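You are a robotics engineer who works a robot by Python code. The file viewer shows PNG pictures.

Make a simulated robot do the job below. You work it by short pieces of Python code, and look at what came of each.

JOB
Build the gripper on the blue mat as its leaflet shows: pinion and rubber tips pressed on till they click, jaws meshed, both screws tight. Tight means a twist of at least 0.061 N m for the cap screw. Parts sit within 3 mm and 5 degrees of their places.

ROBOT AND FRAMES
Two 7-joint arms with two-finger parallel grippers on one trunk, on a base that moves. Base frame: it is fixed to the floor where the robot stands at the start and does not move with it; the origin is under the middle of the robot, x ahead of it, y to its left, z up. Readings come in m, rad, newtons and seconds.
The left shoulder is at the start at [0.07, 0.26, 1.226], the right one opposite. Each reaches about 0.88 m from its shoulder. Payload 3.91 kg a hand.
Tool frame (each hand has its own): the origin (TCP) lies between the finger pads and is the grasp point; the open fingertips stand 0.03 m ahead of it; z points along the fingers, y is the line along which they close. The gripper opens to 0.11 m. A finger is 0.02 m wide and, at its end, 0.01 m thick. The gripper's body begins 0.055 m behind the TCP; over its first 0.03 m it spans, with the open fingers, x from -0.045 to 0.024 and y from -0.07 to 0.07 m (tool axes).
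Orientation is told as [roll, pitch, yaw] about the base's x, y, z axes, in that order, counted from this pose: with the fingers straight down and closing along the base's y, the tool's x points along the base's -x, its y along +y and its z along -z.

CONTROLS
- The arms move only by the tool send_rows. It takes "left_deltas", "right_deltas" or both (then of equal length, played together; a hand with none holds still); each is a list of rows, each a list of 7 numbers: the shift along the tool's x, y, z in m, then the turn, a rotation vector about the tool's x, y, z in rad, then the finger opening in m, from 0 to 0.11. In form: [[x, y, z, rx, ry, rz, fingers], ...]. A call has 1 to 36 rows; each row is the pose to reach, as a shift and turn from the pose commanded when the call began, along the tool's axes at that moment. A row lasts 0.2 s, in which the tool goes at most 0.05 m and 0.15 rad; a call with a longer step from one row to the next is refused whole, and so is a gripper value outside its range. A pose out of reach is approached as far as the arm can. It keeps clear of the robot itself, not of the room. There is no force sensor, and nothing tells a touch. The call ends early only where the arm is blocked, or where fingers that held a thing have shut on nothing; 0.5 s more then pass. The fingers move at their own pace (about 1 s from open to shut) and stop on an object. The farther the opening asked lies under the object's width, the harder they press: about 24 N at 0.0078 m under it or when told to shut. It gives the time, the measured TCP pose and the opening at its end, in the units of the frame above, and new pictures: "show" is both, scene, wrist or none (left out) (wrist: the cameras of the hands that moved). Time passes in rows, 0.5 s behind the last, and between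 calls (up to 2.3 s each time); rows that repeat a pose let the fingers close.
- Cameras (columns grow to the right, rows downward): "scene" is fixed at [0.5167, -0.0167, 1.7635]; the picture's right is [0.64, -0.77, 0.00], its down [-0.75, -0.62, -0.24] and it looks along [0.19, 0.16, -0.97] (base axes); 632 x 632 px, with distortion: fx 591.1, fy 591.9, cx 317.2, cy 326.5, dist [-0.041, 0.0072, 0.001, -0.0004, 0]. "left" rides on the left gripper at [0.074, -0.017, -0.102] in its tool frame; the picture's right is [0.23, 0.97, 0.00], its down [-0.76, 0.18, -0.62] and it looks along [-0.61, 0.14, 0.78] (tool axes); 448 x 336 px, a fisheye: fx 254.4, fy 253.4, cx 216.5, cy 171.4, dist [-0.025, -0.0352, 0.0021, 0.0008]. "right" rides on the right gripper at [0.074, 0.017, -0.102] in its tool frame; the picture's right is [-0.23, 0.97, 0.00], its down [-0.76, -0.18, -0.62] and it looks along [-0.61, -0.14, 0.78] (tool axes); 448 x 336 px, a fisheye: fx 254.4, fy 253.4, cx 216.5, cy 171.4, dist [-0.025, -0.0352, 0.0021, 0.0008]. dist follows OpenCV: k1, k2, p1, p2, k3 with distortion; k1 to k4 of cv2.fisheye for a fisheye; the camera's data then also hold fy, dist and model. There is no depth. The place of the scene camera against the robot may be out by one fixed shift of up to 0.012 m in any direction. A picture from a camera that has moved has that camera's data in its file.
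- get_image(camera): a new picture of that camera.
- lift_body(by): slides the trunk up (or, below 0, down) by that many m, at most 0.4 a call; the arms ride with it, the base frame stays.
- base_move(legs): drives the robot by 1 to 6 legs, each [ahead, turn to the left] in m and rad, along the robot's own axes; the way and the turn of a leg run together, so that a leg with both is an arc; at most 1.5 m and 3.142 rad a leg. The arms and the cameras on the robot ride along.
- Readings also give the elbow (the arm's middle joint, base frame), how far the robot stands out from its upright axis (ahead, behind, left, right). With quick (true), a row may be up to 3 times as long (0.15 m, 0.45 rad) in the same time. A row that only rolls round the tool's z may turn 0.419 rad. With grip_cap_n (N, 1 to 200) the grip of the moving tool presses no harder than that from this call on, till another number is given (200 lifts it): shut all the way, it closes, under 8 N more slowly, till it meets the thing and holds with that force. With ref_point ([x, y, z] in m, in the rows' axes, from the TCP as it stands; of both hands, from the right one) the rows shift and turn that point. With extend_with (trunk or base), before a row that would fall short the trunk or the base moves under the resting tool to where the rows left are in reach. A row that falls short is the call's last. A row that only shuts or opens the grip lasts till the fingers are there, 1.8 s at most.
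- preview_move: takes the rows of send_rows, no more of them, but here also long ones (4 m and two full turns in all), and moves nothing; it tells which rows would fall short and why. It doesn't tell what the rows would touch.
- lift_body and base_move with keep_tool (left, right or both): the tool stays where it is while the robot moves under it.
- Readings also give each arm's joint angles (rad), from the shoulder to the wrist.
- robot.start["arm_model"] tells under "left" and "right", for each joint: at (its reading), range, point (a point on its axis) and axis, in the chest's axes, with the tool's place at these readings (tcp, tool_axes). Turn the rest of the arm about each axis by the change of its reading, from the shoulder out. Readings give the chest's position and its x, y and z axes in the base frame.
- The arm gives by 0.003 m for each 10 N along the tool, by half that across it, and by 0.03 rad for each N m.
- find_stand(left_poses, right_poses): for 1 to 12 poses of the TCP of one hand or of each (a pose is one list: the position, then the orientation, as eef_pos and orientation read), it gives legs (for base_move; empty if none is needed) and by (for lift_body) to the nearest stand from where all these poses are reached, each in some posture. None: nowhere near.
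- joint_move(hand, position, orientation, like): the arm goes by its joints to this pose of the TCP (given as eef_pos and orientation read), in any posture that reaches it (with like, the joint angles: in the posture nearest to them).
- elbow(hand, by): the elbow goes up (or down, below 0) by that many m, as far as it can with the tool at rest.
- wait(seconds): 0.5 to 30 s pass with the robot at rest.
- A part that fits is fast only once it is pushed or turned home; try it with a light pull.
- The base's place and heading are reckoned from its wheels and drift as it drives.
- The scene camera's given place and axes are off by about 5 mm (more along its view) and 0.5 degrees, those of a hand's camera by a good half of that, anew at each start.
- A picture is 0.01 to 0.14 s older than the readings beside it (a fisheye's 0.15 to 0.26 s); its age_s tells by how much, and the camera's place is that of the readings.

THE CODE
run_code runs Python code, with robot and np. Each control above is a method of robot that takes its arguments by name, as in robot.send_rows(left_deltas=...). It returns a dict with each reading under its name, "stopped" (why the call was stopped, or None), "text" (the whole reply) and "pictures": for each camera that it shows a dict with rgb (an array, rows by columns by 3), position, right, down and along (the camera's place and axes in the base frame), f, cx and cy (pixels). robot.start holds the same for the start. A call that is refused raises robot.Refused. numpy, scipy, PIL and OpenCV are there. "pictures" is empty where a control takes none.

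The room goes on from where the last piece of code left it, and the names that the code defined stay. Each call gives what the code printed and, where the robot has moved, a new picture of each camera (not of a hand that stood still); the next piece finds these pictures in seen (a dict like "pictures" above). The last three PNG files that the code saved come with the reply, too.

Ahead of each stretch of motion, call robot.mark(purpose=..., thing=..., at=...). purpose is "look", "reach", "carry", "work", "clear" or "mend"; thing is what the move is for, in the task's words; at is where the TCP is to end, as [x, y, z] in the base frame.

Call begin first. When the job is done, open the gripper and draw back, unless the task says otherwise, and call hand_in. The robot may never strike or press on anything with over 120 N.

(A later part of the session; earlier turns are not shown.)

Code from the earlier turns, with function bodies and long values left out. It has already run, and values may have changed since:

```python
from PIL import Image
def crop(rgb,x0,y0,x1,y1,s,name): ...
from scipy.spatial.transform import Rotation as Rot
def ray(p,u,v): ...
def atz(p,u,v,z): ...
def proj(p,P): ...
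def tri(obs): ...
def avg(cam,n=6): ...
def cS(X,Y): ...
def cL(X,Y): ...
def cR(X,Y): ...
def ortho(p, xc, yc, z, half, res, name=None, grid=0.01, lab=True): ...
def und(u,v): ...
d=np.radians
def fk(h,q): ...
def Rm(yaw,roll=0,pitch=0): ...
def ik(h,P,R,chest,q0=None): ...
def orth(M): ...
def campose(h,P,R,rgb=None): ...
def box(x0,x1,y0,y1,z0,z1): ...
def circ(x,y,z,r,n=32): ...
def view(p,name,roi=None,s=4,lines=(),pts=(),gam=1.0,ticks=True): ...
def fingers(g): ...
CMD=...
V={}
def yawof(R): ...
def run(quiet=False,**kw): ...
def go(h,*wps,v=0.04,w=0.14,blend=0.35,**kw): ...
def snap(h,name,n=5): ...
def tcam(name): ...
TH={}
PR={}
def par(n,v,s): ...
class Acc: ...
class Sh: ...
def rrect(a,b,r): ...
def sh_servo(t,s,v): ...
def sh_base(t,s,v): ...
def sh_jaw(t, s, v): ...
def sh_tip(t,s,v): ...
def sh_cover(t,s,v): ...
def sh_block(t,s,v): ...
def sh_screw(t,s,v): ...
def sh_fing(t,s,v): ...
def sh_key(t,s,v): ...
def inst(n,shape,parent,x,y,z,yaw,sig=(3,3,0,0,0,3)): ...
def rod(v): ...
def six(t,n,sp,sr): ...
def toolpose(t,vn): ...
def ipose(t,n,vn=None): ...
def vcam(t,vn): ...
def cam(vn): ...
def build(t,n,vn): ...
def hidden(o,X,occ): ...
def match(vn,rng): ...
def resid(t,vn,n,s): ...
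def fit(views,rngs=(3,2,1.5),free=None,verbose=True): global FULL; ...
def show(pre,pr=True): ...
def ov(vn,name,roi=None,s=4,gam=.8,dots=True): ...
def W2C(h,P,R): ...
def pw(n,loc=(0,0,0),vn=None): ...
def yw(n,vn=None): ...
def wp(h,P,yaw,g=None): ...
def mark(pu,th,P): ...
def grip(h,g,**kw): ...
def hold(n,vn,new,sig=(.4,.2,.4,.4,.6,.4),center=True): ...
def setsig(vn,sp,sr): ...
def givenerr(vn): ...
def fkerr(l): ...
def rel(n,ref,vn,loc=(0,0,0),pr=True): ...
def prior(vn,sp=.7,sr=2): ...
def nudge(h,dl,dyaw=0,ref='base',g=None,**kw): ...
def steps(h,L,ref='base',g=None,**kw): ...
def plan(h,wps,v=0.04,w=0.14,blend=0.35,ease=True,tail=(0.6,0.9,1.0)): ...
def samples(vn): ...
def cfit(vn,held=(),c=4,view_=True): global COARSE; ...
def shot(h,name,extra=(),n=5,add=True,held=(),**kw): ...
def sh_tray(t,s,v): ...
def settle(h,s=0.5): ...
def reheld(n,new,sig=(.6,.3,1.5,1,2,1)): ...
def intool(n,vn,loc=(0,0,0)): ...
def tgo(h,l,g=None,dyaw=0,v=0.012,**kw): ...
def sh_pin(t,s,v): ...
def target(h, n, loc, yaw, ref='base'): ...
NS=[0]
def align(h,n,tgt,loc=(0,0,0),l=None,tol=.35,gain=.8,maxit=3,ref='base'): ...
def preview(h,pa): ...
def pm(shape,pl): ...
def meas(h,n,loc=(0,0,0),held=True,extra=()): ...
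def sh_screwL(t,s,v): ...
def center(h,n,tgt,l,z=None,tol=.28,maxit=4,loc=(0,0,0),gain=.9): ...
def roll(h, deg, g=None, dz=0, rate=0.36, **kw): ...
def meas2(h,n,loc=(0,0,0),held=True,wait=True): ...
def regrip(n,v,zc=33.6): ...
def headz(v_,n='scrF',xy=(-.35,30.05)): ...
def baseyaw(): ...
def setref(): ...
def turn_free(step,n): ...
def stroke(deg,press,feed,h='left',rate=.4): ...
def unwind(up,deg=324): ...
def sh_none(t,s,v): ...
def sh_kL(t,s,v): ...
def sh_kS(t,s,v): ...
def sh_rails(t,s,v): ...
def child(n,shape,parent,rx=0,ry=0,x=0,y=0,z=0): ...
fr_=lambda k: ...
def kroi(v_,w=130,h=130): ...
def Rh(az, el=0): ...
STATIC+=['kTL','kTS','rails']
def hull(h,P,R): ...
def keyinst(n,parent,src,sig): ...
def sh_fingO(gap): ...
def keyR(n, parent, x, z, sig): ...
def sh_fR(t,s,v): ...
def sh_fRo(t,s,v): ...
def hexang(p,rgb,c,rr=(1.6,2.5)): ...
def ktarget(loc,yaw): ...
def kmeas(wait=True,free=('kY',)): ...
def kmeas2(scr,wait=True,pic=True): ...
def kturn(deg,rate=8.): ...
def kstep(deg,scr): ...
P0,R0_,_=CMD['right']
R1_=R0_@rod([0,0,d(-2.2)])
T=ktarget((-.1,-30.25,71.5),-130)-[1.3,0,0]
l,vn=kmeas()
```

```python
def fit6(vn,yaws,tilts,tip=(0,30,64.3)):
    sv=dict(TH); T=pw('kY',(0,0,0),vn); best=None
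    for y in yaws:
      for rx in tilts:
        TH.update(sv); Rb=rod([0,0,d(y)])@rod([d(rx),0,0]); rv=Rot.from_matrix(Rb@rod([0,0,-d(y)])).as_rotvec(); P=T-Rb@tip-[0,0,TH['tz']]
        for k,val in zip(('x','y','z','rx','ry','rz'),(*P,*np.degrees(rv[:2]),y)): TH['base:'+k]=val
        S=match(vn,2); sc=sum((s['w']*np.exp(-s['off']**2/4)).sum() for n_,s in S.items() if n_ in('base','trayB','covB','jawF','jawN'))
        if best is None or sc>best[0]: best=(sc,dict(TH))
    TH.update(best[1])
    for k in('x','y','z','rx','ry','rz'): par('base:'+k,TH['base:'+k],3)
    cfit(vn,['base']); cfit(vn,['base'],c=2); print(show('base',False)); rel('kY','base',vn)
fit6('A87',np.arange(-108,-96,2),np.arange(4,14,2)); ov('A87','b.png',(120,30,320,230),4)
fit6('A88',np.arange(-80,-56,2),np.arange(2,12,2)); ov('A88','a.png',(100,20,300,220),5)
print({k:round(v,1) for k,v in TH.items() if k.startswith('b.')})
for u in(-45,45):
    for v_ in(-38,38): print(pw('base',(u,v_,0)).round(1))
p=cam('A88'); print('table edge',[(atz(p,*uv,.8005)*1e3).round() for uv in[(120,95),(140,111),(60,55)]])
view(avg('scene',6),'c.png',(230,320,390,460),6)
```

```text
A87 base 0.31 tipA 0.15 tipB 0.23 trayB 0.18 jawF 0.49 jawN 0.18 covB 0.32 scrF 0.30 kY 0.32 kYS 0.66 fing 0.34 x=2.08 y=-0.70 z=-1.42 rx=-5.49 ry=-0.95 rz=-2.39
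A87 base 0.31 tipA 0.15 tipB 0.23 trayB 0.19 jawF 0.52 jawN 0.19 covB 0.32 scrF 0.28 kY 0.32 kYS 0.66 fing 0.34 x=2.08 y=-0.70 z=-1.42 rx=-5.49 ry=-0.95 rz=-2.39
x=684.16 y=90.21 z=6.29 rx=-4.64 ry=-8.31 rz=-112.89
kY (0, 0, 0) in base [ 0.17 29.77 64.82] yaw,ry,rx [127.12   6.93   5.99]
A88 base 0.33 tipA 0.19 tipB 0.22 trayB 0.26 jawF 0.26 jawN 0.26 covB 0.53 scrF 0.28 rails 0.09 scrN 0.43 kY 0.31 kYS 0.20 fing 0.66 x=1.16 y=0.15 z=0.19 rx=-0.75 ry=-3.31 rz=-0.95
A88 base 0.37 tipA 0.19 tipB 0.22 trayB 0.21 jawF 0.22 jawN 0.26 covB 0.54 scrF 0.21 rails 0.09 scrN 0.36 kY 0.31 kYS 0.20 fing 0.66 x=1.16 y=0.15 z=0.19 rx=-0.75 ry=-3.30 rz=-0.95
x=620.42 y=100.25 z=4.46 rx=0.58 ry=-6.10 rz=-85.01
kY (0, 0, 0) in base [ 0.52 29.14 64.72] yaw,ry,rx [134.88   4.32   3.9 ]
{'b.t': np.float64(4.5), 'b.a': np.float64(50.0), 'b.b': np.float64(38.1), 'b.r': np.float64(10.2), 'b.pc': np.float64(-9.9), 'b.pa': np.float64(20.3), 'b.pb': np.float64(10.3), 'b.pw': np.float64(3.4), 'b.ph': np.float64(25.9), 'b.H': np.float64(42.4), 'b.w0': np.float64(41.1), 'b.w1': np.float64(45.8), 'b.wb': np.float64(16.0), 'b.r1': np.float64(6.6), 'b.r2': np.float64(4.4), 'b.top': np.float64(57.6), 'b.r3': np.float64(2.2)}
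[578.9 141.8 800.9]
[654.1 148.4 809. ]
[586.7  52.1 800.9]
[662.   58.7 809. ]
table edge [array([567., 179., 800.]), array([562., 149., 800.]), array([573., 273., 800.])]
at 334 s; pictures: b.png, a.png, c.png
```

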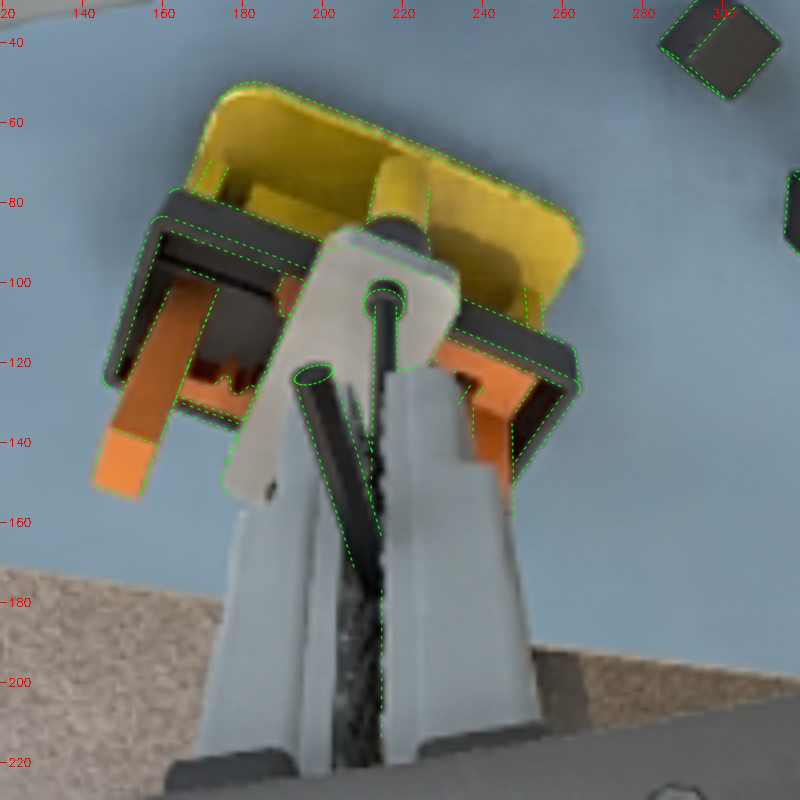

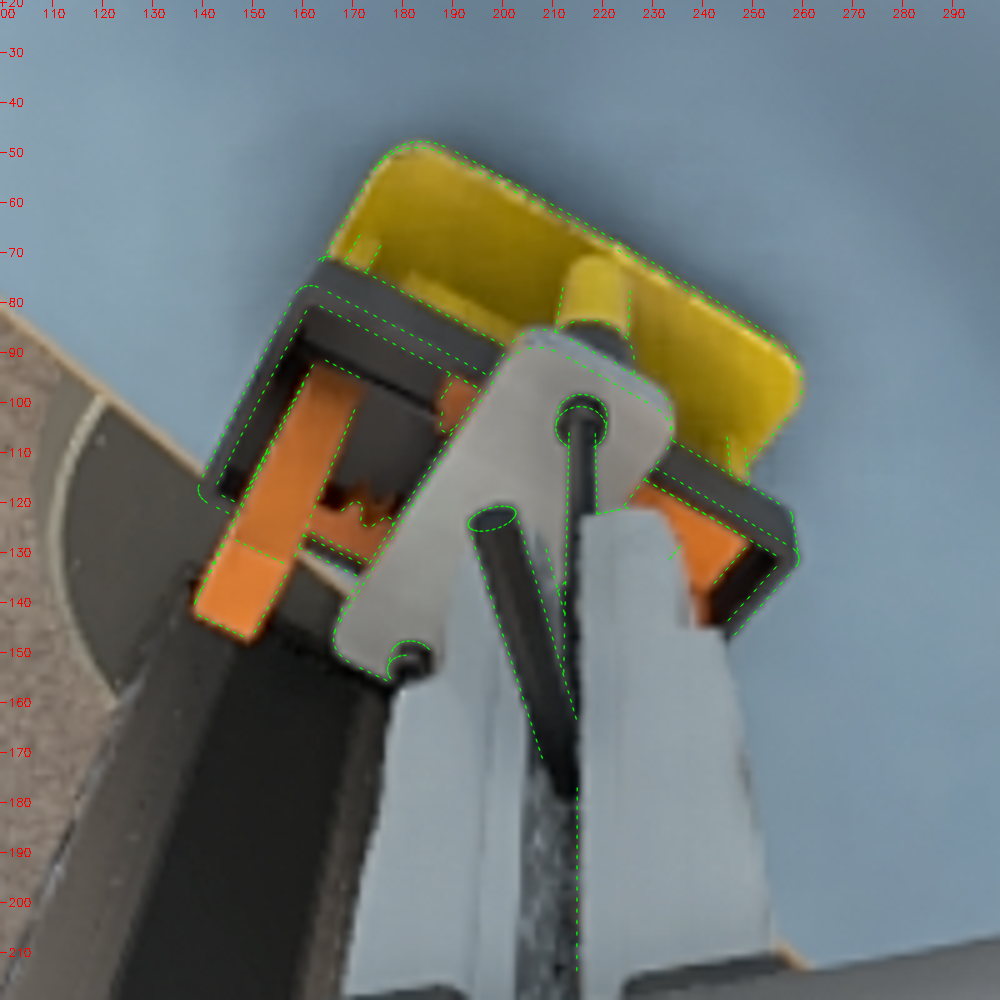

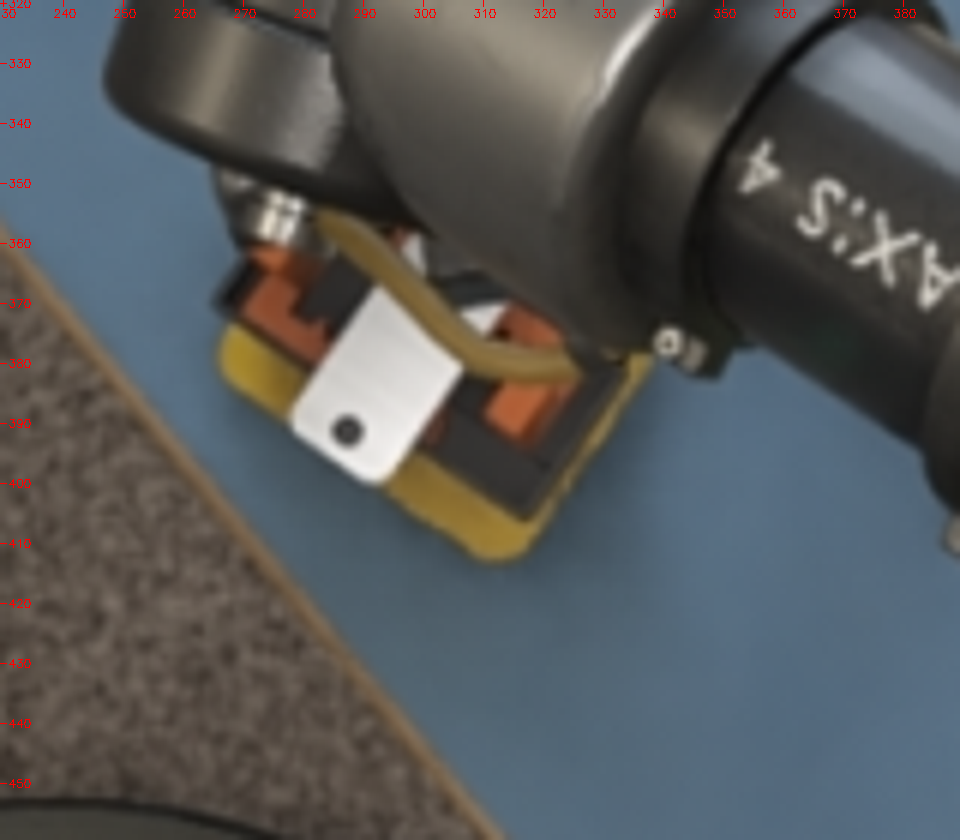

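```python
P0,R0_,_=CMD['right']
Pe=P0+np.array([.0555,-.010,-.0072])
mark('mend','gripper assembly',Pe*1e3)
go('right',(P0+[.005,0,-.0035],R0_,0.),(Pe+[-.0035,0,.0035],R0_,0.),(Pe,R0_,0.),v=.006,blend=.1)
settle('right'); NS[0]+=1; vn='A%d'%NS[0]; sv=list(STATIC); STATIC[:]=['tipA','tipB','rails','block']; shot('right',vn,['kY','kYS'],add=False,n=8); STATIC[:]=sv; V[vn]['objs']=STATIC+['kY','kYS','fing']
fit6(vn,np.arange(-100,-70,2),np.arange(0,6,2)); ov(vn,'a.png',(120,20,320,220),5)
```

```text
right t 336.3 cmd [0.698  0.0933 0.9493] yaw -130.1 err mm [ 0.5 -0.7  0.7] mrad [-5.  2. -5.] gap 0.0036 q [1.866, -0.318, -2.066, 1.386, -1.037, 0.38, -0.71]
settled 336.8 [ 0.2 -0.7  0.7] [-3. -0. -3.]
A89 tipA 0.15 tipB 0.22 rails 0.10 kY 0.28 kYS 0.17 fing 0.28 x=0.71 y=0.50 z=-0.30 rx=-0.25 ry=0.41 rz=-0.78
A89 base 0.27 tipA 0.15 tipB 0.22 trayB 0.61 pinB 0.63 jawF 0.36 jawN 0.54 covB 0.59 scrF 0.22 rails 0.10 scrN 0.52 kY 0.27 kYS 0.17 fing 0.28 x=0.72 y=0.50 z=-0.30 rx=-0.26 ry=0.44 rz=-0.80
A89 base 0.51 tipA 0.15 tipB 0.22 trayB 0.47 pinB 0.41 jawF 0.44 jawN 0.48 covB 0.66 scrF 0.82 rails 0.10 scrN 0.63 kY 0.29 kYS 0.17 fing 0.28 x=0.74 y=0.51 z=-0.26 rx=-0.17 ry=0.50 rz=-0.84
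x=665.62 y=97.97 z=-2.40 rx=0.40 ry=-1.66 rz=-99.86
kY (0, 0, 0) in base [-0.37 33.96 65.84] yaw,ry,rx [149.59   1.43   0.81]
at 337 s; pictures: scene, right, a.png
```

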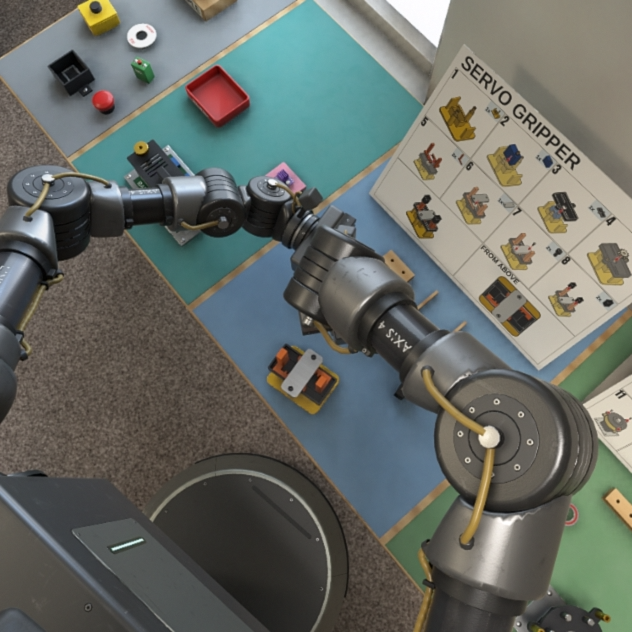

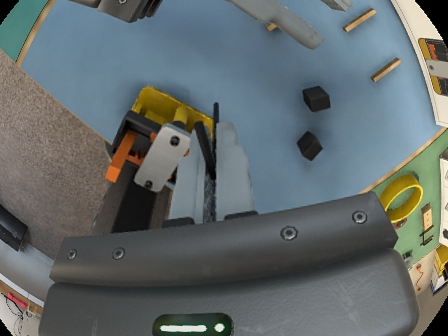

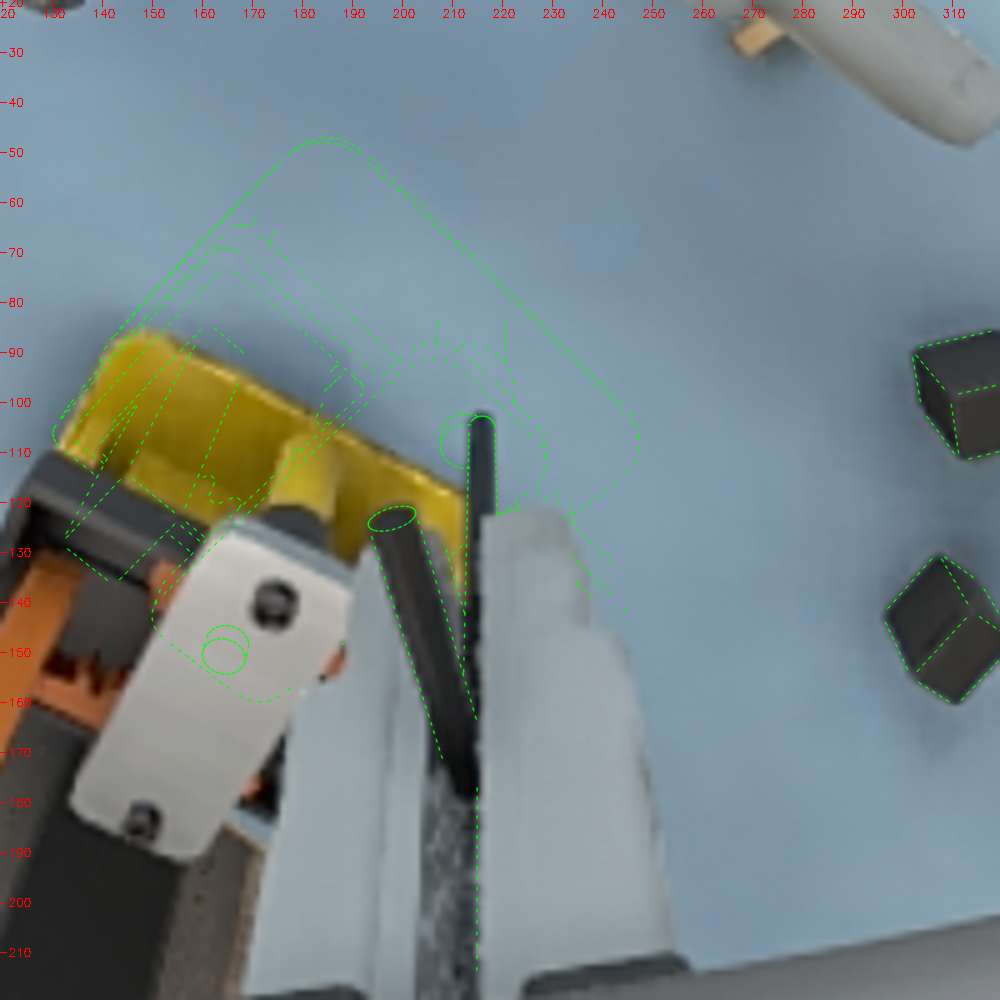

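```python
def findbase(vn,xs,ys,yaws):
    for k in('z','rx','ry'): par('base:'+k,0,0)
    best=None
    for y in yaws:
      for x_ in xs:
        for y_ in ys:
            TH['base:x'],TH['base:y'],TH['base:rz']=x_,y_,y
            S=match(vn,2); sc=sum((s['w']*np.exp(-s['off']**2/4)).sum() for n_,s in S.items() if n_ in('base','trayB','covB','jawF','jawN'))
            if best is None or sc>best[0]: best=(sc,x_,y_,y)
    for k,val in zip(('x','y','rz'),best[1:]): par('base:'+k,val,3)
    cfit(vn,['base']); cfit(vn,['base','jawF','jawN'],c=2); print(show('base',False),'|',show('jawF',False),'|',show('jawN',False))
p=cam(vn); a=atz(p,174.3,141,.8675)*1e3; b=atz(p,147.5,184.5,.8675)*1e3; c=(a+b)/2; y=np.degrees(np.arctan2(*(a-b)[1::-1]))-90; print(a,b,c,y)
findbase(vn,c[0]+np.array([-2,0,2]),c[1]+np.array([-2,0,2]),y+np.array([-1.5,0,1.5])); ov(vn,'a.png',(80,40,280,220),5)
preview('right',[wp('right',ktarget((0,-30.2,64),-135),-135,0.),wp('right',ktarget((0,-30.2,64),-260),-260,0.)])
```

```text
[650.1423 101.4482 867.5   ] [590.3792  97.2777 867.5   ] [620.2608  99.363  867.5   ] -86.00817283768127
A89 base 0.21 tipA 0.15 tipB 0.22 trayB 0.21 jawF 0.70 jawN 0.18 covB 0.28 scrF 0.47 rails 0.11 scrN 0.24 kY 0.28 kYS 0.17 fing 0.28 x=0.60 y=0.56 z=-0.91 rx=-2.16 ry=-0.19 rz=-0.48
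A89 base 0.22 tipA 0.15 tipB 0.22 trayB 0.22 jawF 0.08 jawN 0.15 covB 0.26 scrF 0.45 rails 0.10 scrN 0.27 kY 0.28 kYS 0.17 fing 0.28 x=0.58 y=0.56 z=-0.78 rx=-1.75 ry=-0.38 rz=-0.49
x=619.86 y=99.07 z=0.00 rx=0.00 ry=0.00 rz=-85.70 | x=34.60 y=0.24 z=46.24 rx=-0.06 ry=-0.13 rz=-180.11 | x=-36.70 y=0.36 z=46.66 rx=-0.14 ry=0.07 rz=-0.17
every row is in reach
at 337 s; pictures: scene, a.png
```

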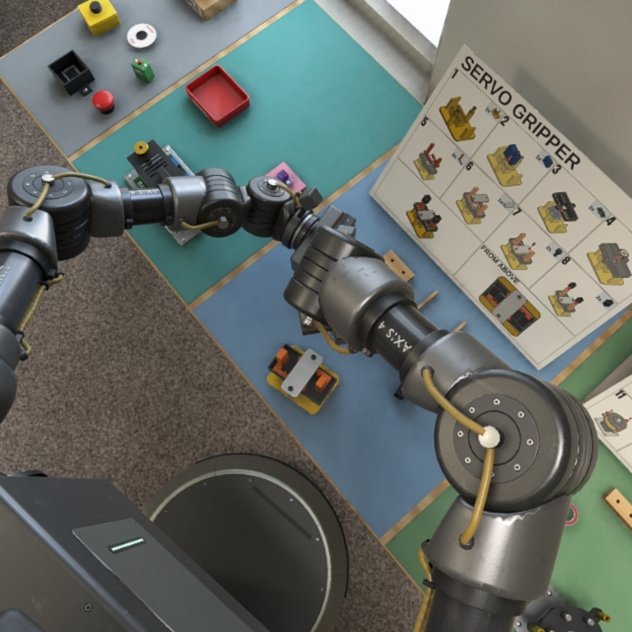

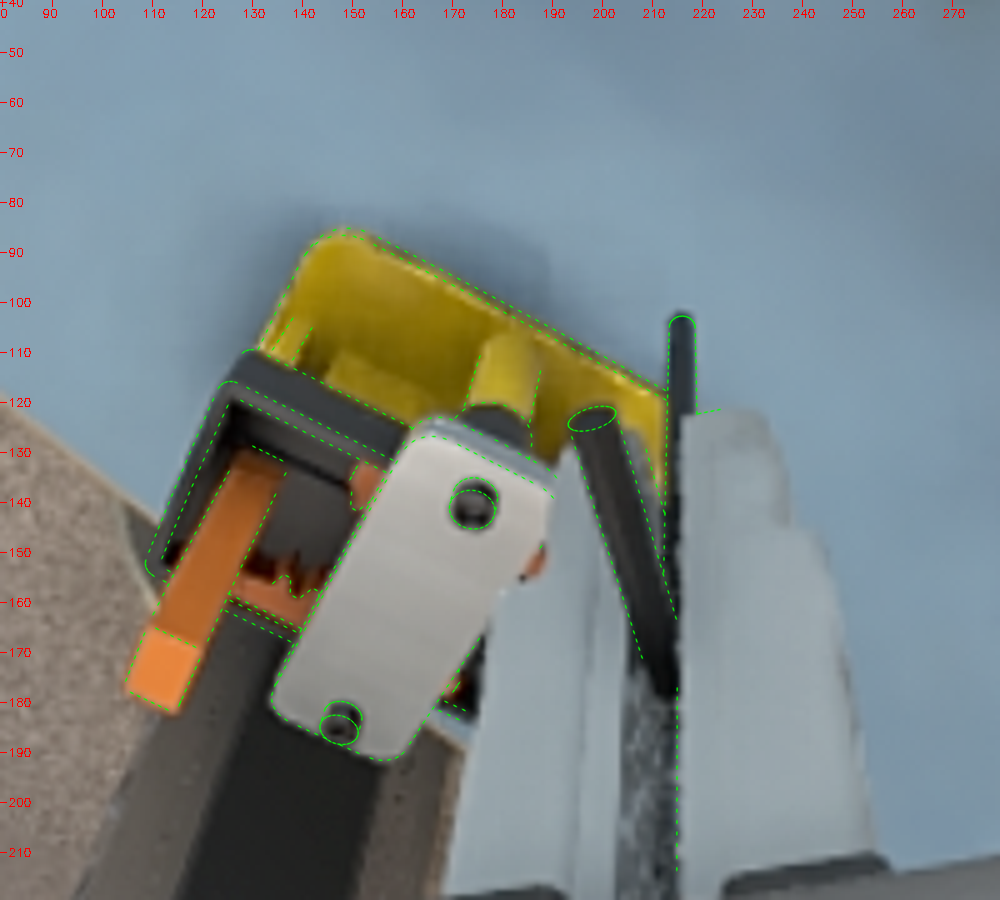

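```python
keyR('kY','tool',TH['kY:x'],TH['kY:z'],(.3,.3,.4,.2,.15,3)); print(show('kY',False))
P0,R0_,_=CMD['right']; T=ktarget((-.1,-30.25,70.5),-130)-[1.2,0.2,0]
mark('carry','hex key',T)
go('right',(P0+[-.015,0,.02],R0_,0.),wp('right',T+[8,0,12],-130,0.),wp('right',T,-130,0.),v=.02)
l,vn=kmeas(); ov(vn,'a.png',(120,0,320,200),5)
```

```text
x=-2.26 y=0.00 z=84.77 rx=0.00 ry=0.00 rz=180.00
right t 339.0 cmd [0.5901 0.0984 0.9554] yaw -130.1 err mm [ 0.3 -0.8  1.4] mrad [-2. -1. -4.] gap 0.0036 q [1.899, -0.323, -1.918, 1.751, -1.073, 0.229, -0.368]
settled 339.5 [ 0.6 -0.7  1.2] [-2. -1. -4.]
A90 base 0.09 tipA 0.12 tipB 0.14 trayB 0.18 jawF 0.27 jawN 0.29 covB 0.28 scrF 0.38 rails 0.12 scrN 0.10 kY 0.26 kYS 0.24 fing 0.45 x=0.60 y=0.14 z=-0.13 rx=-2.33 ry=-0.74 rz=-2.21
 base x=620.42 y=98.83 z=0.00 rx=0.00 ry=0.00 rz=-85.60 | key x=-2.28 y=0.00 z=84.72 rx=-0.08 ry=0.01 rz=179.71 gap 0.0036
kY (0, 0, 0) in base [ -0.07 -31.31  70.42] yaw,ry,rx [135.18   0.1   -0.3 ]
 cmd z - tip z 884.93
at 339 s; pictures: scene, right, a.png
```

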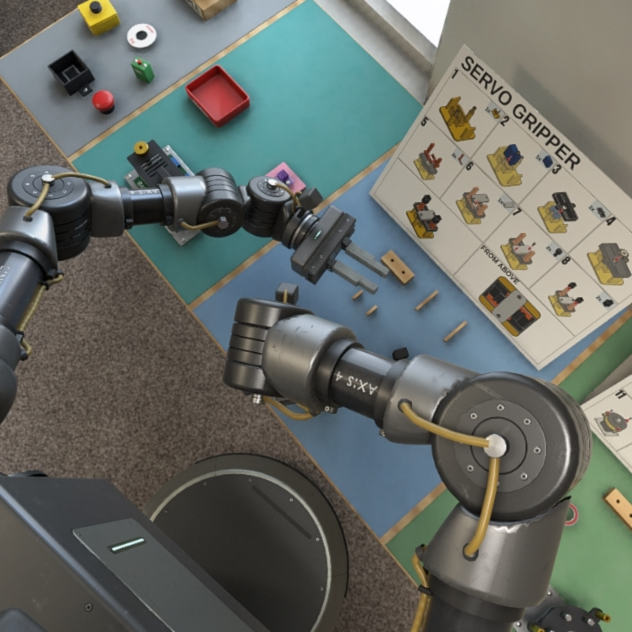

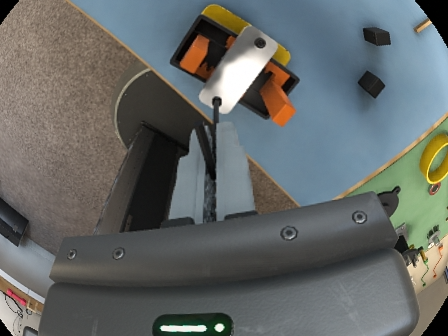

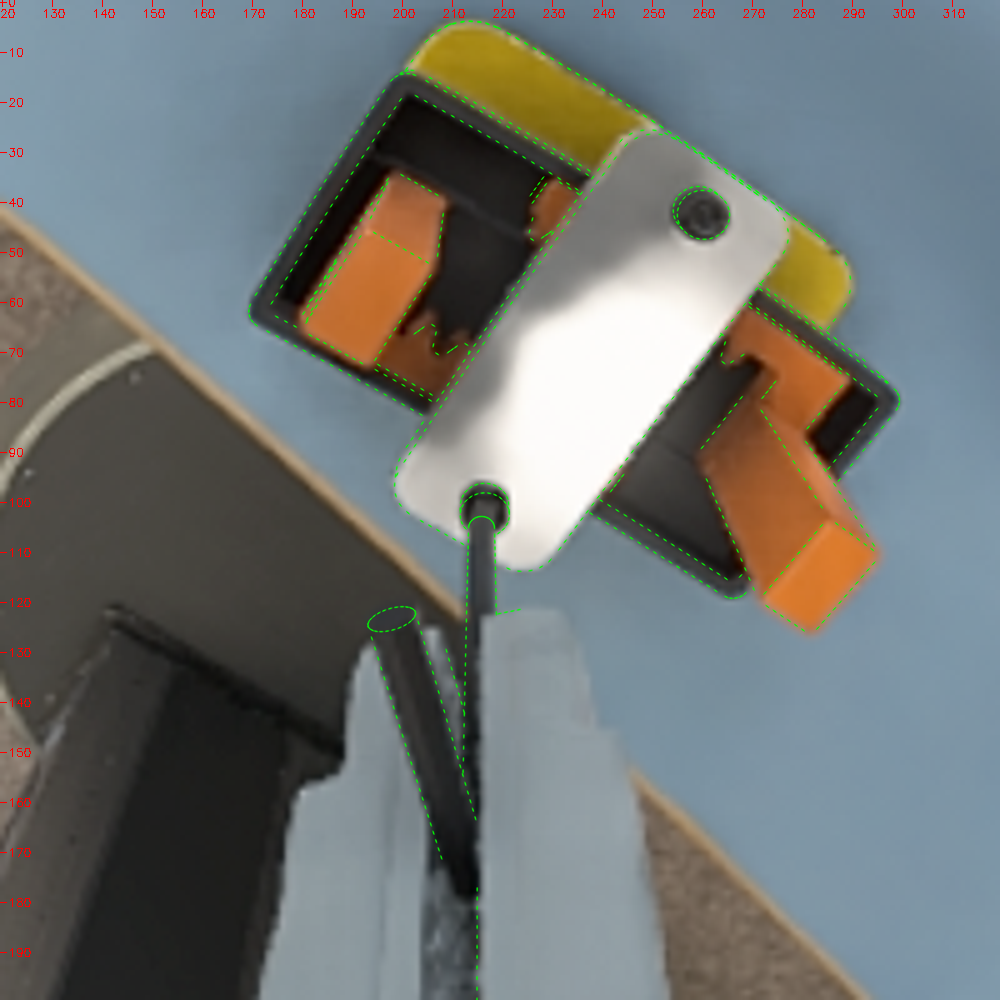

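```python
def kloc(vn,scr,name='a.png'):
    sv={k:(TH[k],list(PR[k])) for k in TH if k.split(':')[0]==scr}
    for k in 'xy': par(scr+':'+k,TH[scr+':'+k],.4)
    fit([vn],(1.5,1.2,1.2),free=lambda k:k.split(':')[0]==scr,verbose=False)
    e=rel('kY','base',vn,pr=False)[0]-[TH[scr+':x'],TH[scr+':y'],67.2]; print(' >>> tip - head top',e.round(2),'| screw',show(scr,False))
    u=proj(cam(vn),pw(scr,(0,0,4))*1e-3)[0].round().astype(int); roi=(u[0]-16,u[1]-16,u[0]+16,u[1]+16)
    Image.fromarray(np.hstack([ov(vn,None,roi,16,gam=.6),ov(vn,None,roi,16,gam=.6,dots=False),ov(vn,None,(150,0,310,160),3.2)])).save(name)
    for k,(a,b) in sv.items(): TH[k]=a; PR[k]=b
    return e
kloc(vn,'scrN','b.png')
steps('right',[(0,.3,-1.0),(0,.35,-2.0)],quiet=True)
l,vn=kmeas(); e=kloc(vn,'scrN')
```

```text
>>> tip - head top [ 0.14 -1.19  3.22] | screw x=-0.21 y=-30.12 z=63.00 rx=0.00 ry=0.00 rz=0.00
settled 340.7 [ 0.9 -0.9 -0.1] [-3.  1. -0.]
A91 base 0.20 tipA 0.13 tipB 0.12 trayB 0.20 jawF 0.31 jawN 0.29 covB 0.32 scrF 0.35 rails 0.10 scrN 0.22 kY 0.27 kYS 0.20 fing 0.48 x=0.97 y=-0.35 z=-0.57 rx=-2.25 ry=-0.32 rz=0.35
 base x=620.03 y=98.57 z=0.00 rx=0.00 ry=0.00 rz=-85.41 | key x=-2.24 y=-0.01 z=84.75 rx=-0.08 ry=0.01 rz=179.75 gap 0.0036
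kY (0, 0, 0) in base [  0.08 -30.22  67.96] yaw,ry,rx [135.18   0.12  -0.27]
 cmd z - tip z 885.40
 >>> tip - head top [0.32 0.08 0.76] | screw x=-0.24 y=-30.30 z=63.00 rx=0.00 ry=0.00 rz=0.00
at 341 s; pictures: scene, b.png, a.png
```

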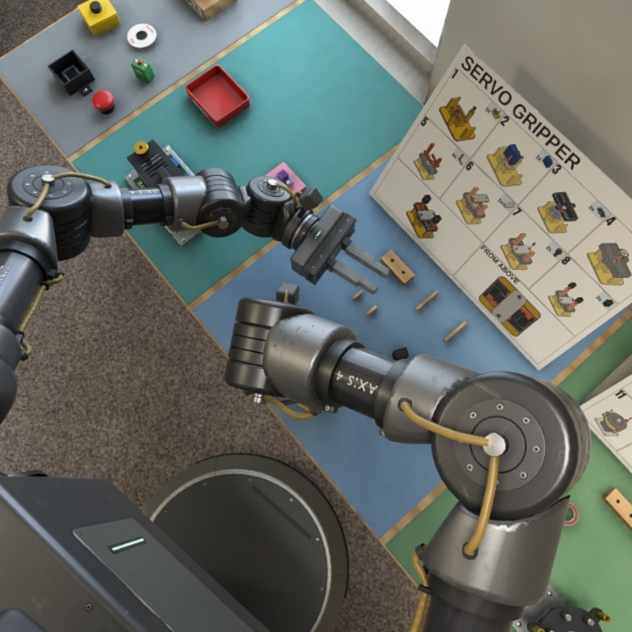

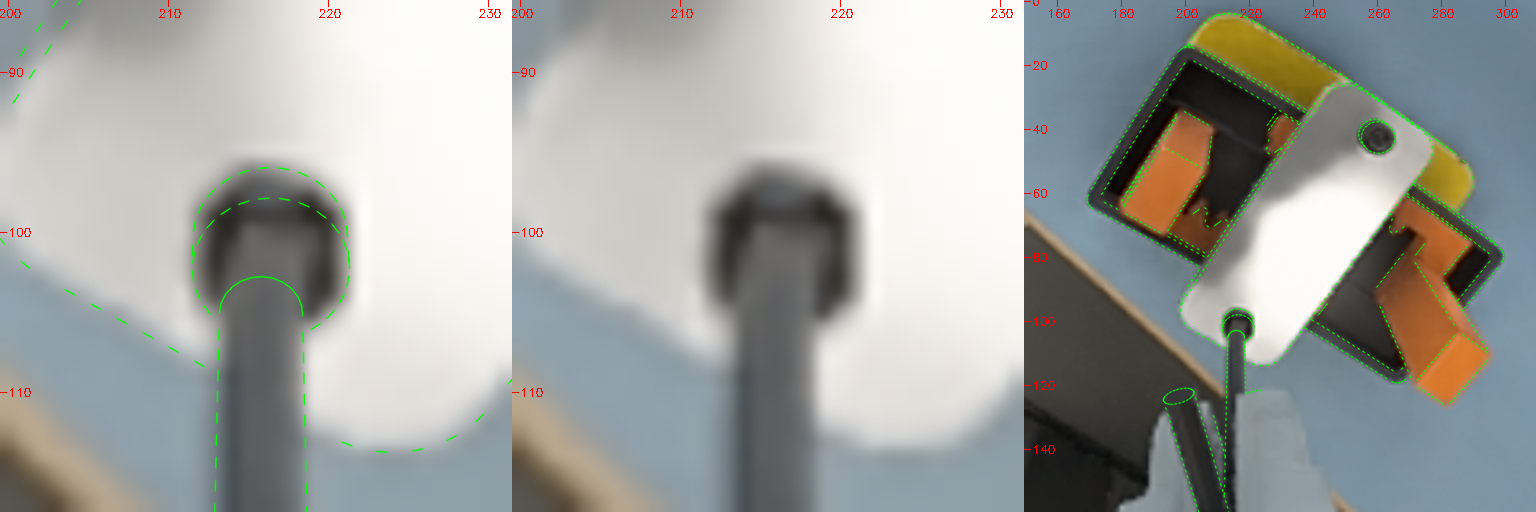

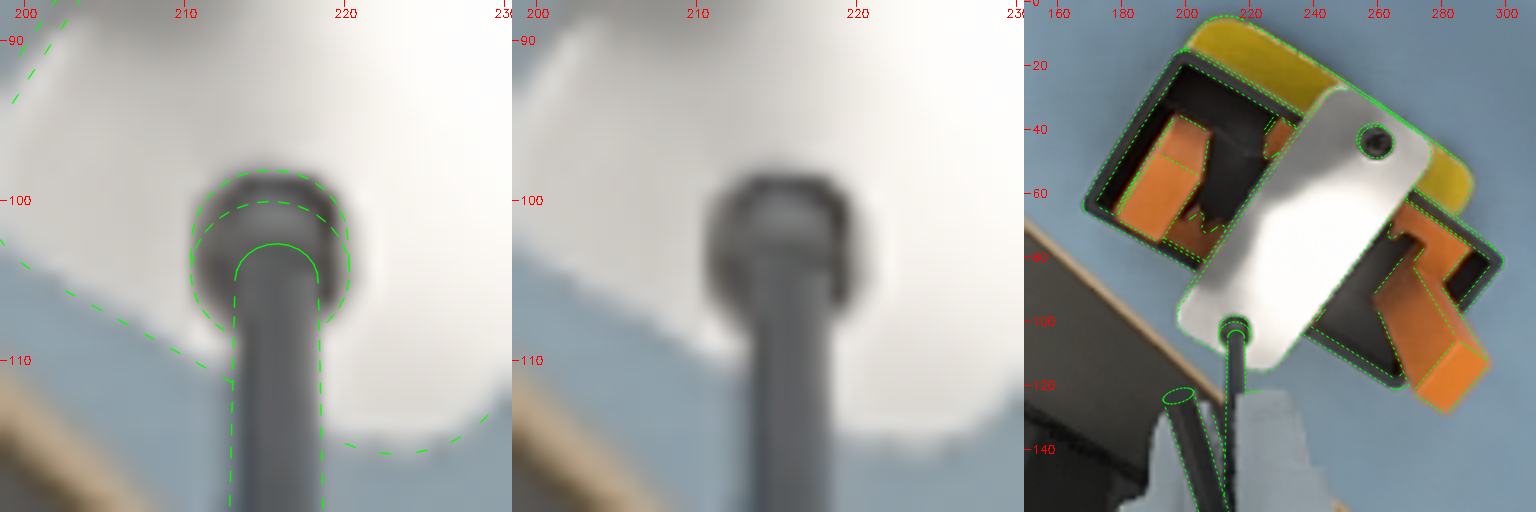

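```python
steps('right',[(-.03,0,-1.0),(-.05,0,-2.0)],quiet=True)
l,vn=kmeas(); e=kloc(vn,'scrN')
```

```text
settled 341.9 [ 1.3 -2.   1. ] [-3.  1. -0.]
A92 base 0.13 tipA 0.14 tipB 0.14 trayB 0.22 jawF 0.30 jawN 0.28 covB 0.34 scrF 0.29 rails 0.13 scrN 0.19 kY 0.28 kYS 0.26 fing 0.48 x=0.70 y=-1.01 z=0.34 rx=-1.68 ry=0.33 rz=0.40
 base x=620.20 y=98.34 z=0.00 rx=0.00 ry=0.00 rz=-85.38 | key x=-2.31 y=-0.01 z=84.69 rx=-0.07 ry=0.01 rz=179.76 gap 0.0036
kY (0, 0, 0) in base [  0.41 -30.8   66.93] yaw,ry,rx [135.17   0.11  -0.21]
 cmd z - tip z 884.43
 >>> tip - head top [ 0.53 -0.5  -0.27] | screw x=-0.12 y=-30.30 z=63.00 rx=0.00 ry=0.00 rz=0.00
at 342 s; pictures: scene, a.png
```

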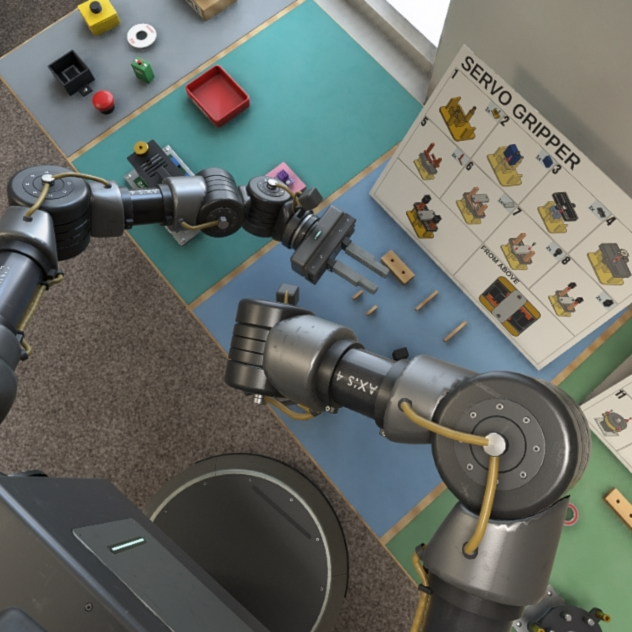

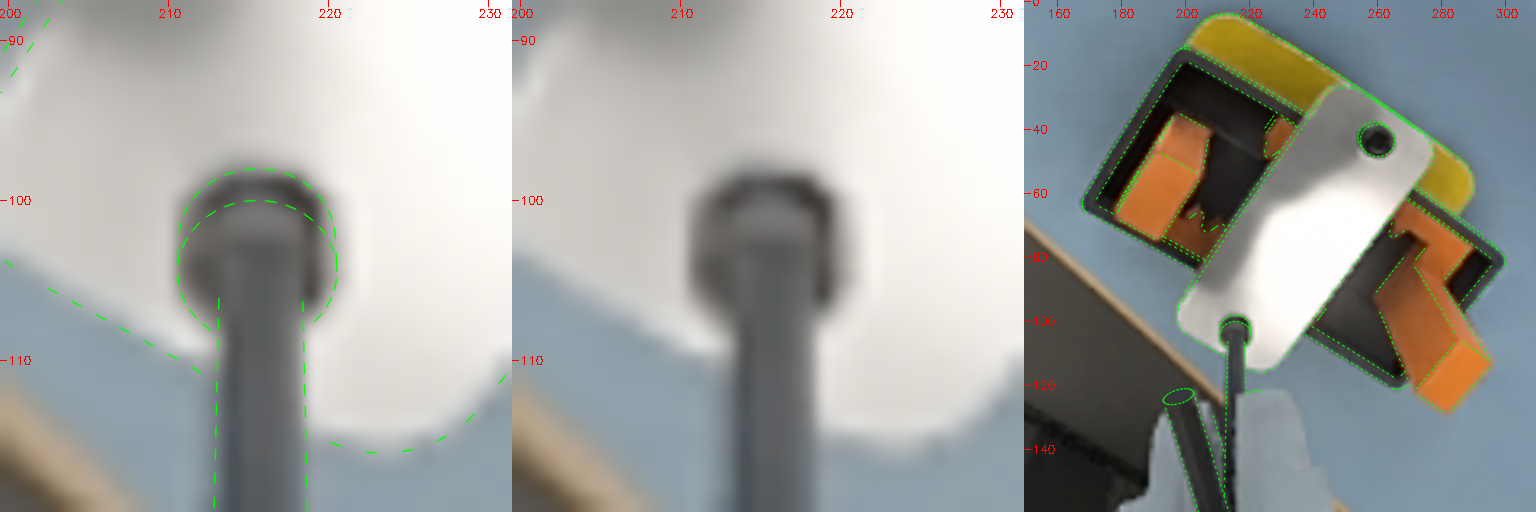

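```python
mark('work','second screw',CMD['right'][0]*1e3)
def kturn(deg,rate=8.,shift=(0,0,0)):
    P0,R0_,g=CMD['right']; a=np.array([-2.05,0.03,0])*1e-3; n=max(2,int(np.ceil(abs(deg)/rate))); s_=ipose(Acc(),'base')[1]@np.array(shift,float)*1e-3
    r=run(right=[(P0+s_*f+R0_@a-R0_@rod([0,0,d(deg*f)])@a,R0_@rod([0,0,d(deg*f)]),g) for f in np.arange(1,n+1)/n],quiet=True)
for i in range(4):
    c=-(e[:2]-[.1,-.1])*.6
    kturn(14,rate=5,shift=(c[0],c[1],0)); l,vn=kmeas(); e=kloc(vn,'scrN')
    if e[2]<-.85: break
```

```text
settled 343.3 [ 0.3 -0.5  1.1] [-1.  4.  2.]
A93 base 0.14 tipA 0.15 tipB 0.13 trayB 0.19 jawF 0.29 jawN 0.24 covB 0.36 scrF 0.47 scrN 0.21 kY 0.24 kYS 0.21 fing 0.48 x=1.10 y=-0.31 z=0.33 rx=-2.55 ry=3.46 rz=3.61
 base x=620.54 y=98.87 z=0.00 rx=0.00 ry=0.00 rz=-85.60 | key x=-2.26 y=-0.04 z=84.76 rx=-0.09 ry=-0.01 rz=179.73 gap 0.0036
kY (0, 0, 0) in base [  0.07 -30.76  66.85] yaw,ry,rx [121.54   0.27  -0.2 ]
 cmd z - tip z 884.50
 >>> tip - head top [ 0.21 -0.51 -0.35] | screw x=-0.14 y=-30.25 z=63.00 rx=0.00 ry=0.00 rz=0.00
settled 344.7 [-0.1 -0.6  1.1] [-2.  7. -0.]
A94 base 0.13 tipA 0.20 trayB 0.20 jawF 0.29 jawN 0.25 covB 0.38 scrF 0.25 scrN 0.27 kY 0.41 kYS 0.20 fing 0.36 x=0.62 y=-0.34 z=0.33 rx=-1.96 ry=3.59 rz=0.67
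 base x=620.30 y=98.95 z=0.00 rx=0.00 ry=0.00 rz=-85.50 | key x=-2.26 y=-0.04 z=84.76 rx=-0.11 ry=-0.01 rz=179.76 gap 0.0036
kY (0, 0, 0) in base [ -0.08 -30.77  66.86] yaw,ry,rx [107.3    0.23  -0.24]
 cmd z - tip z 884.49
 >>> tip - head top [ 0.14 -0.51 -0.34] | screw x=-0.21 y=-30.26 z=63.00 rx=0.00 ry=0.00 rz=0.00
settled 346.4 [ 1.3 -0.6  2.6] [ 3.  0. -6.]
A95 base 0.15 trayB 0.20 jawF 0.29 jawN 0.32 covB 0.45 scrF 0.41 scrN 0.31 kY 0.44 kYS 0.21 fing 0.34 x=1.34 y=-0.58 z=1.04 rx=1.49 ry=-0.42 rz=-6.02
 base x=620.03 y=98.86 z=0.00 rx=0.00 ry=0.00 rz=-85.75 | key x=-2.28 y=-0.00 z=84.78 rx=-0.07 ry=-0.00 rz=180.12 gap 0.0036
kY (0, 0, 0) in base [ -0.04 -29.21  67.53] yaw,ry,rx [93.53 -0.07 -0.09]
 cmd z - tip z 883.82
 >>> tip - head top [0.11 0.93 0.33] | screw x=-0.15 y=-30.14 z=63.00 rx=0.00 ry=0.00 rz=0.00
settled 348.0 [ 1.5 -0.3  2.6] [ 1.  1. -4.]
A96 base 0.10 trayB 0.19 jawF 0.22 jawN 0.25 covB 0.51 scrF 0.46 scrN 0.36 kY 0.43 kYS 0.20 fing 0.34 x=1.53 y=-0.35 z=0.79 rx=-1.17 ry=0.81 rz=-3.86
 base x=620.06 y=98.93 z=0.00 rx=0.00 ry=0.00 rz=-85.80 | key x=-2.24 y=-0.26 z=84.78 rx=-0.09 ry=0.01 rz=179.47 gap 0.0036
kY (0, 0, 0) in base [ -0.25 -29.68  67.29] yaw,ry,rx [79.05 -0.03 -0.25]
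 cmd z - tip z 884.06
 >>> tip - head top [-0.1   0.53  0.09] | screw x=-0.15 y=-30.21 z=63.00 rx=0.00 ry=0.00 rz=0.00
at 348 s; pictures: scene, right, left, a.png
```

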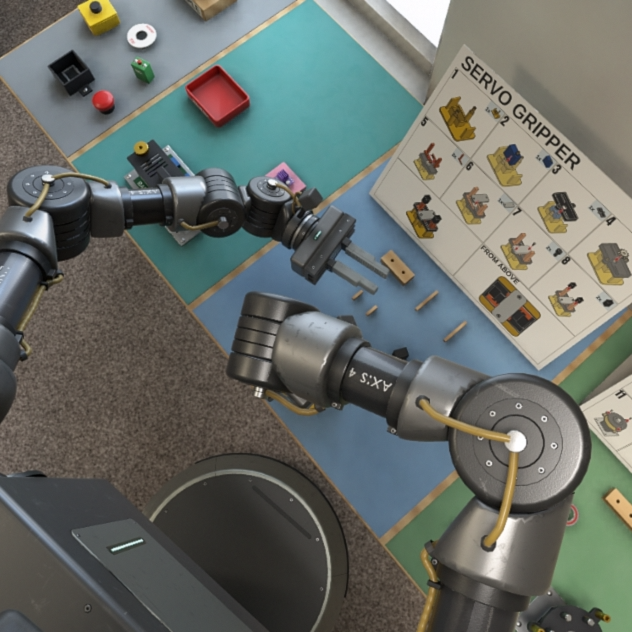

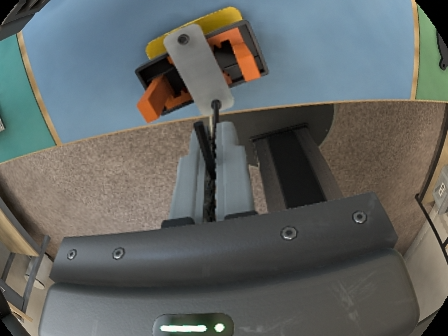

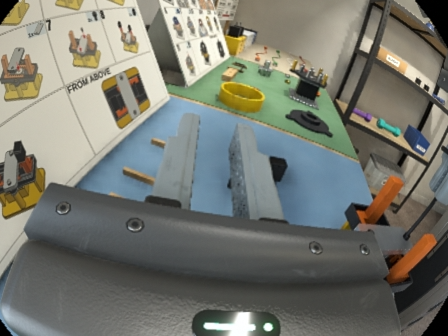

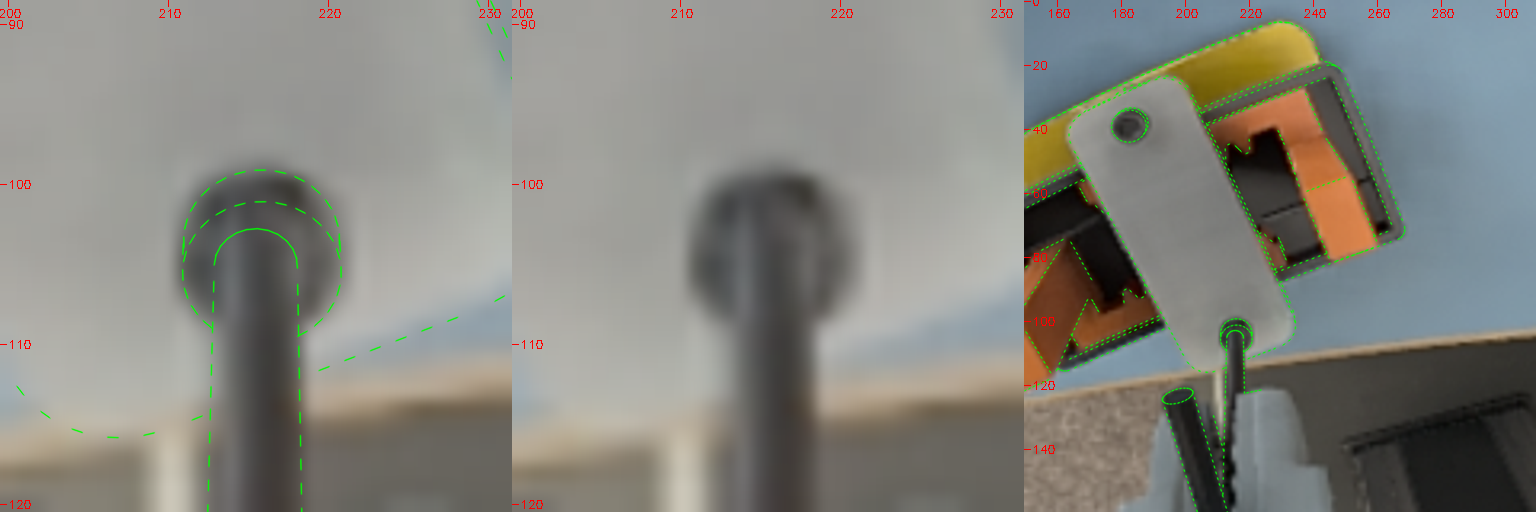

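```python
e,vn=kmeas2('scrN',wait=False)
```

```text
A97 base 0.10 trayB 0.19 jawF 0.21 jawN 0.26 covB 0.51 scrF 0.47 scrN 0.33 kY 0.42 kYS 0.19 fing 0.34 x=1.53 y=-0.34 z=0.79 rx=-1.17 ry=0.81 rz=-3.86
 base x=620.06 y=98.93 z=0.00 rx=0.00 ry=0.00 rz=-85.80 | key x=-2.24 y=-0.26 z=84.78 rx=-0.08 ry=0.01 rz=179.48 gap 0.0036
kY (0, 0, 0) in base [ -0.26 -29.68  67.29] yaw,ry,rx [79.07 -0.03 -0.24]
 cmd z - tip z 884.06
B97 base 0.27 tipA 0.28 tipB 0.22 trayB 0.25 jawF 0.27 jawN 0.47 covB 0.31 rails 0.20 scrN 0.19 kZ 0.43 fing 0.25 x=0.12 y=-0.49 z=-2.42 rx=-2.95 ry=0.92 rz=-3.10
 >>> tip - head top [0.13 0.88 0.53] | screw x=-0.14 y=-30.28 z=63.00 rx=0.00 ry=0.00 rz=0.00 | kZ x=-1.91 y=-0.07 z=84.34 rx=0.00 ry=0.00 rz=180.00
at 348 s; pictures: a.png
```

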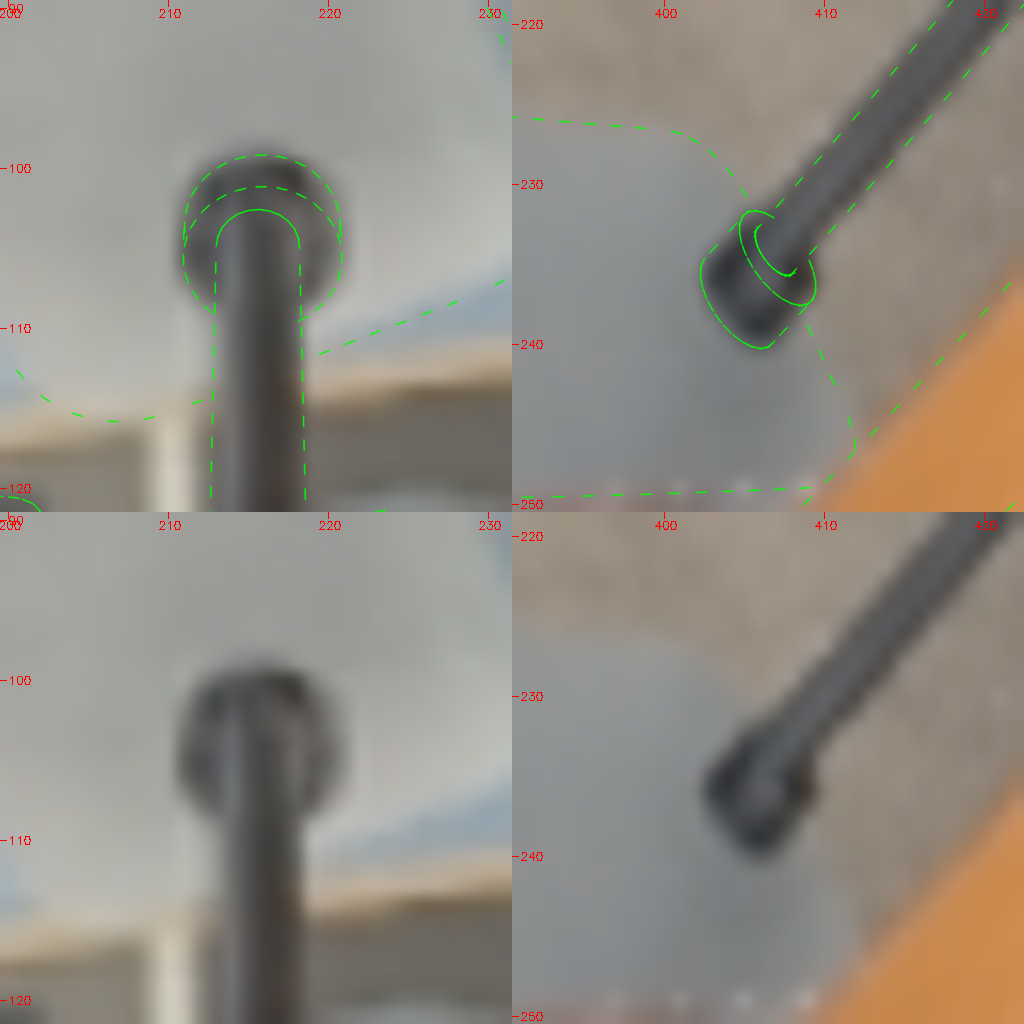

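```python
steps('right',[(0,-.5,-.2),(0,-.55,-1.3)],quiet=True)
e,vn=kmeas2('scrN')
```

```text
settled 349.0 [ 2.  -2.   1.5] [ 2. -1. -4.]
A98 base 0.12 trayB 0.19 jawF 0.25 jawN 0.23 covB 0.46 scrF 0.52 scrN 0.35 kY 0.43 kYS 0.19 fing 0.37 x=1.96 y=-1.93 z=1.79 rx=0.55 ry=-2.65 rz=-3.85
 base x=620.35 y=97.50 z=0.00 rx=0.00 ry=0.00 rz=-85.68 | key x=-2.23 y=-0.26 z=84.75 rx=-0.10 ry=0.01 rz=179.36 gap 0.0036
kY (0, 0, 0) in base [ -0.27 -29.78  67.01] yaw,ry,rx [78.81 -0.22 -0.14]
 cmd z - tip z 883.04
B98 base 0.40 tipA 0.54 tipB 0.11 trayB 0.39 jawF 0.18 jawN 0.51 covB 0.39 rails 0.19 scrN 0.24 kZ 0.54 fing 0.26 x=0.40 y=-1.28 z=-2.60 rx=-2.35 ry=2.57 rz=-1.01
 >>> tip - head top [0.23 0.76 0.22] | screw x=-0.23 y=-30.22 z=63.00 rx=0.00 ry=0.00 rz=0.00 | kZ x=-1.87 y=-0.05 z=84.34 rx=0.00 ry=0.00 rz=180.00
at 349 s; pictures: scene, a.png
```

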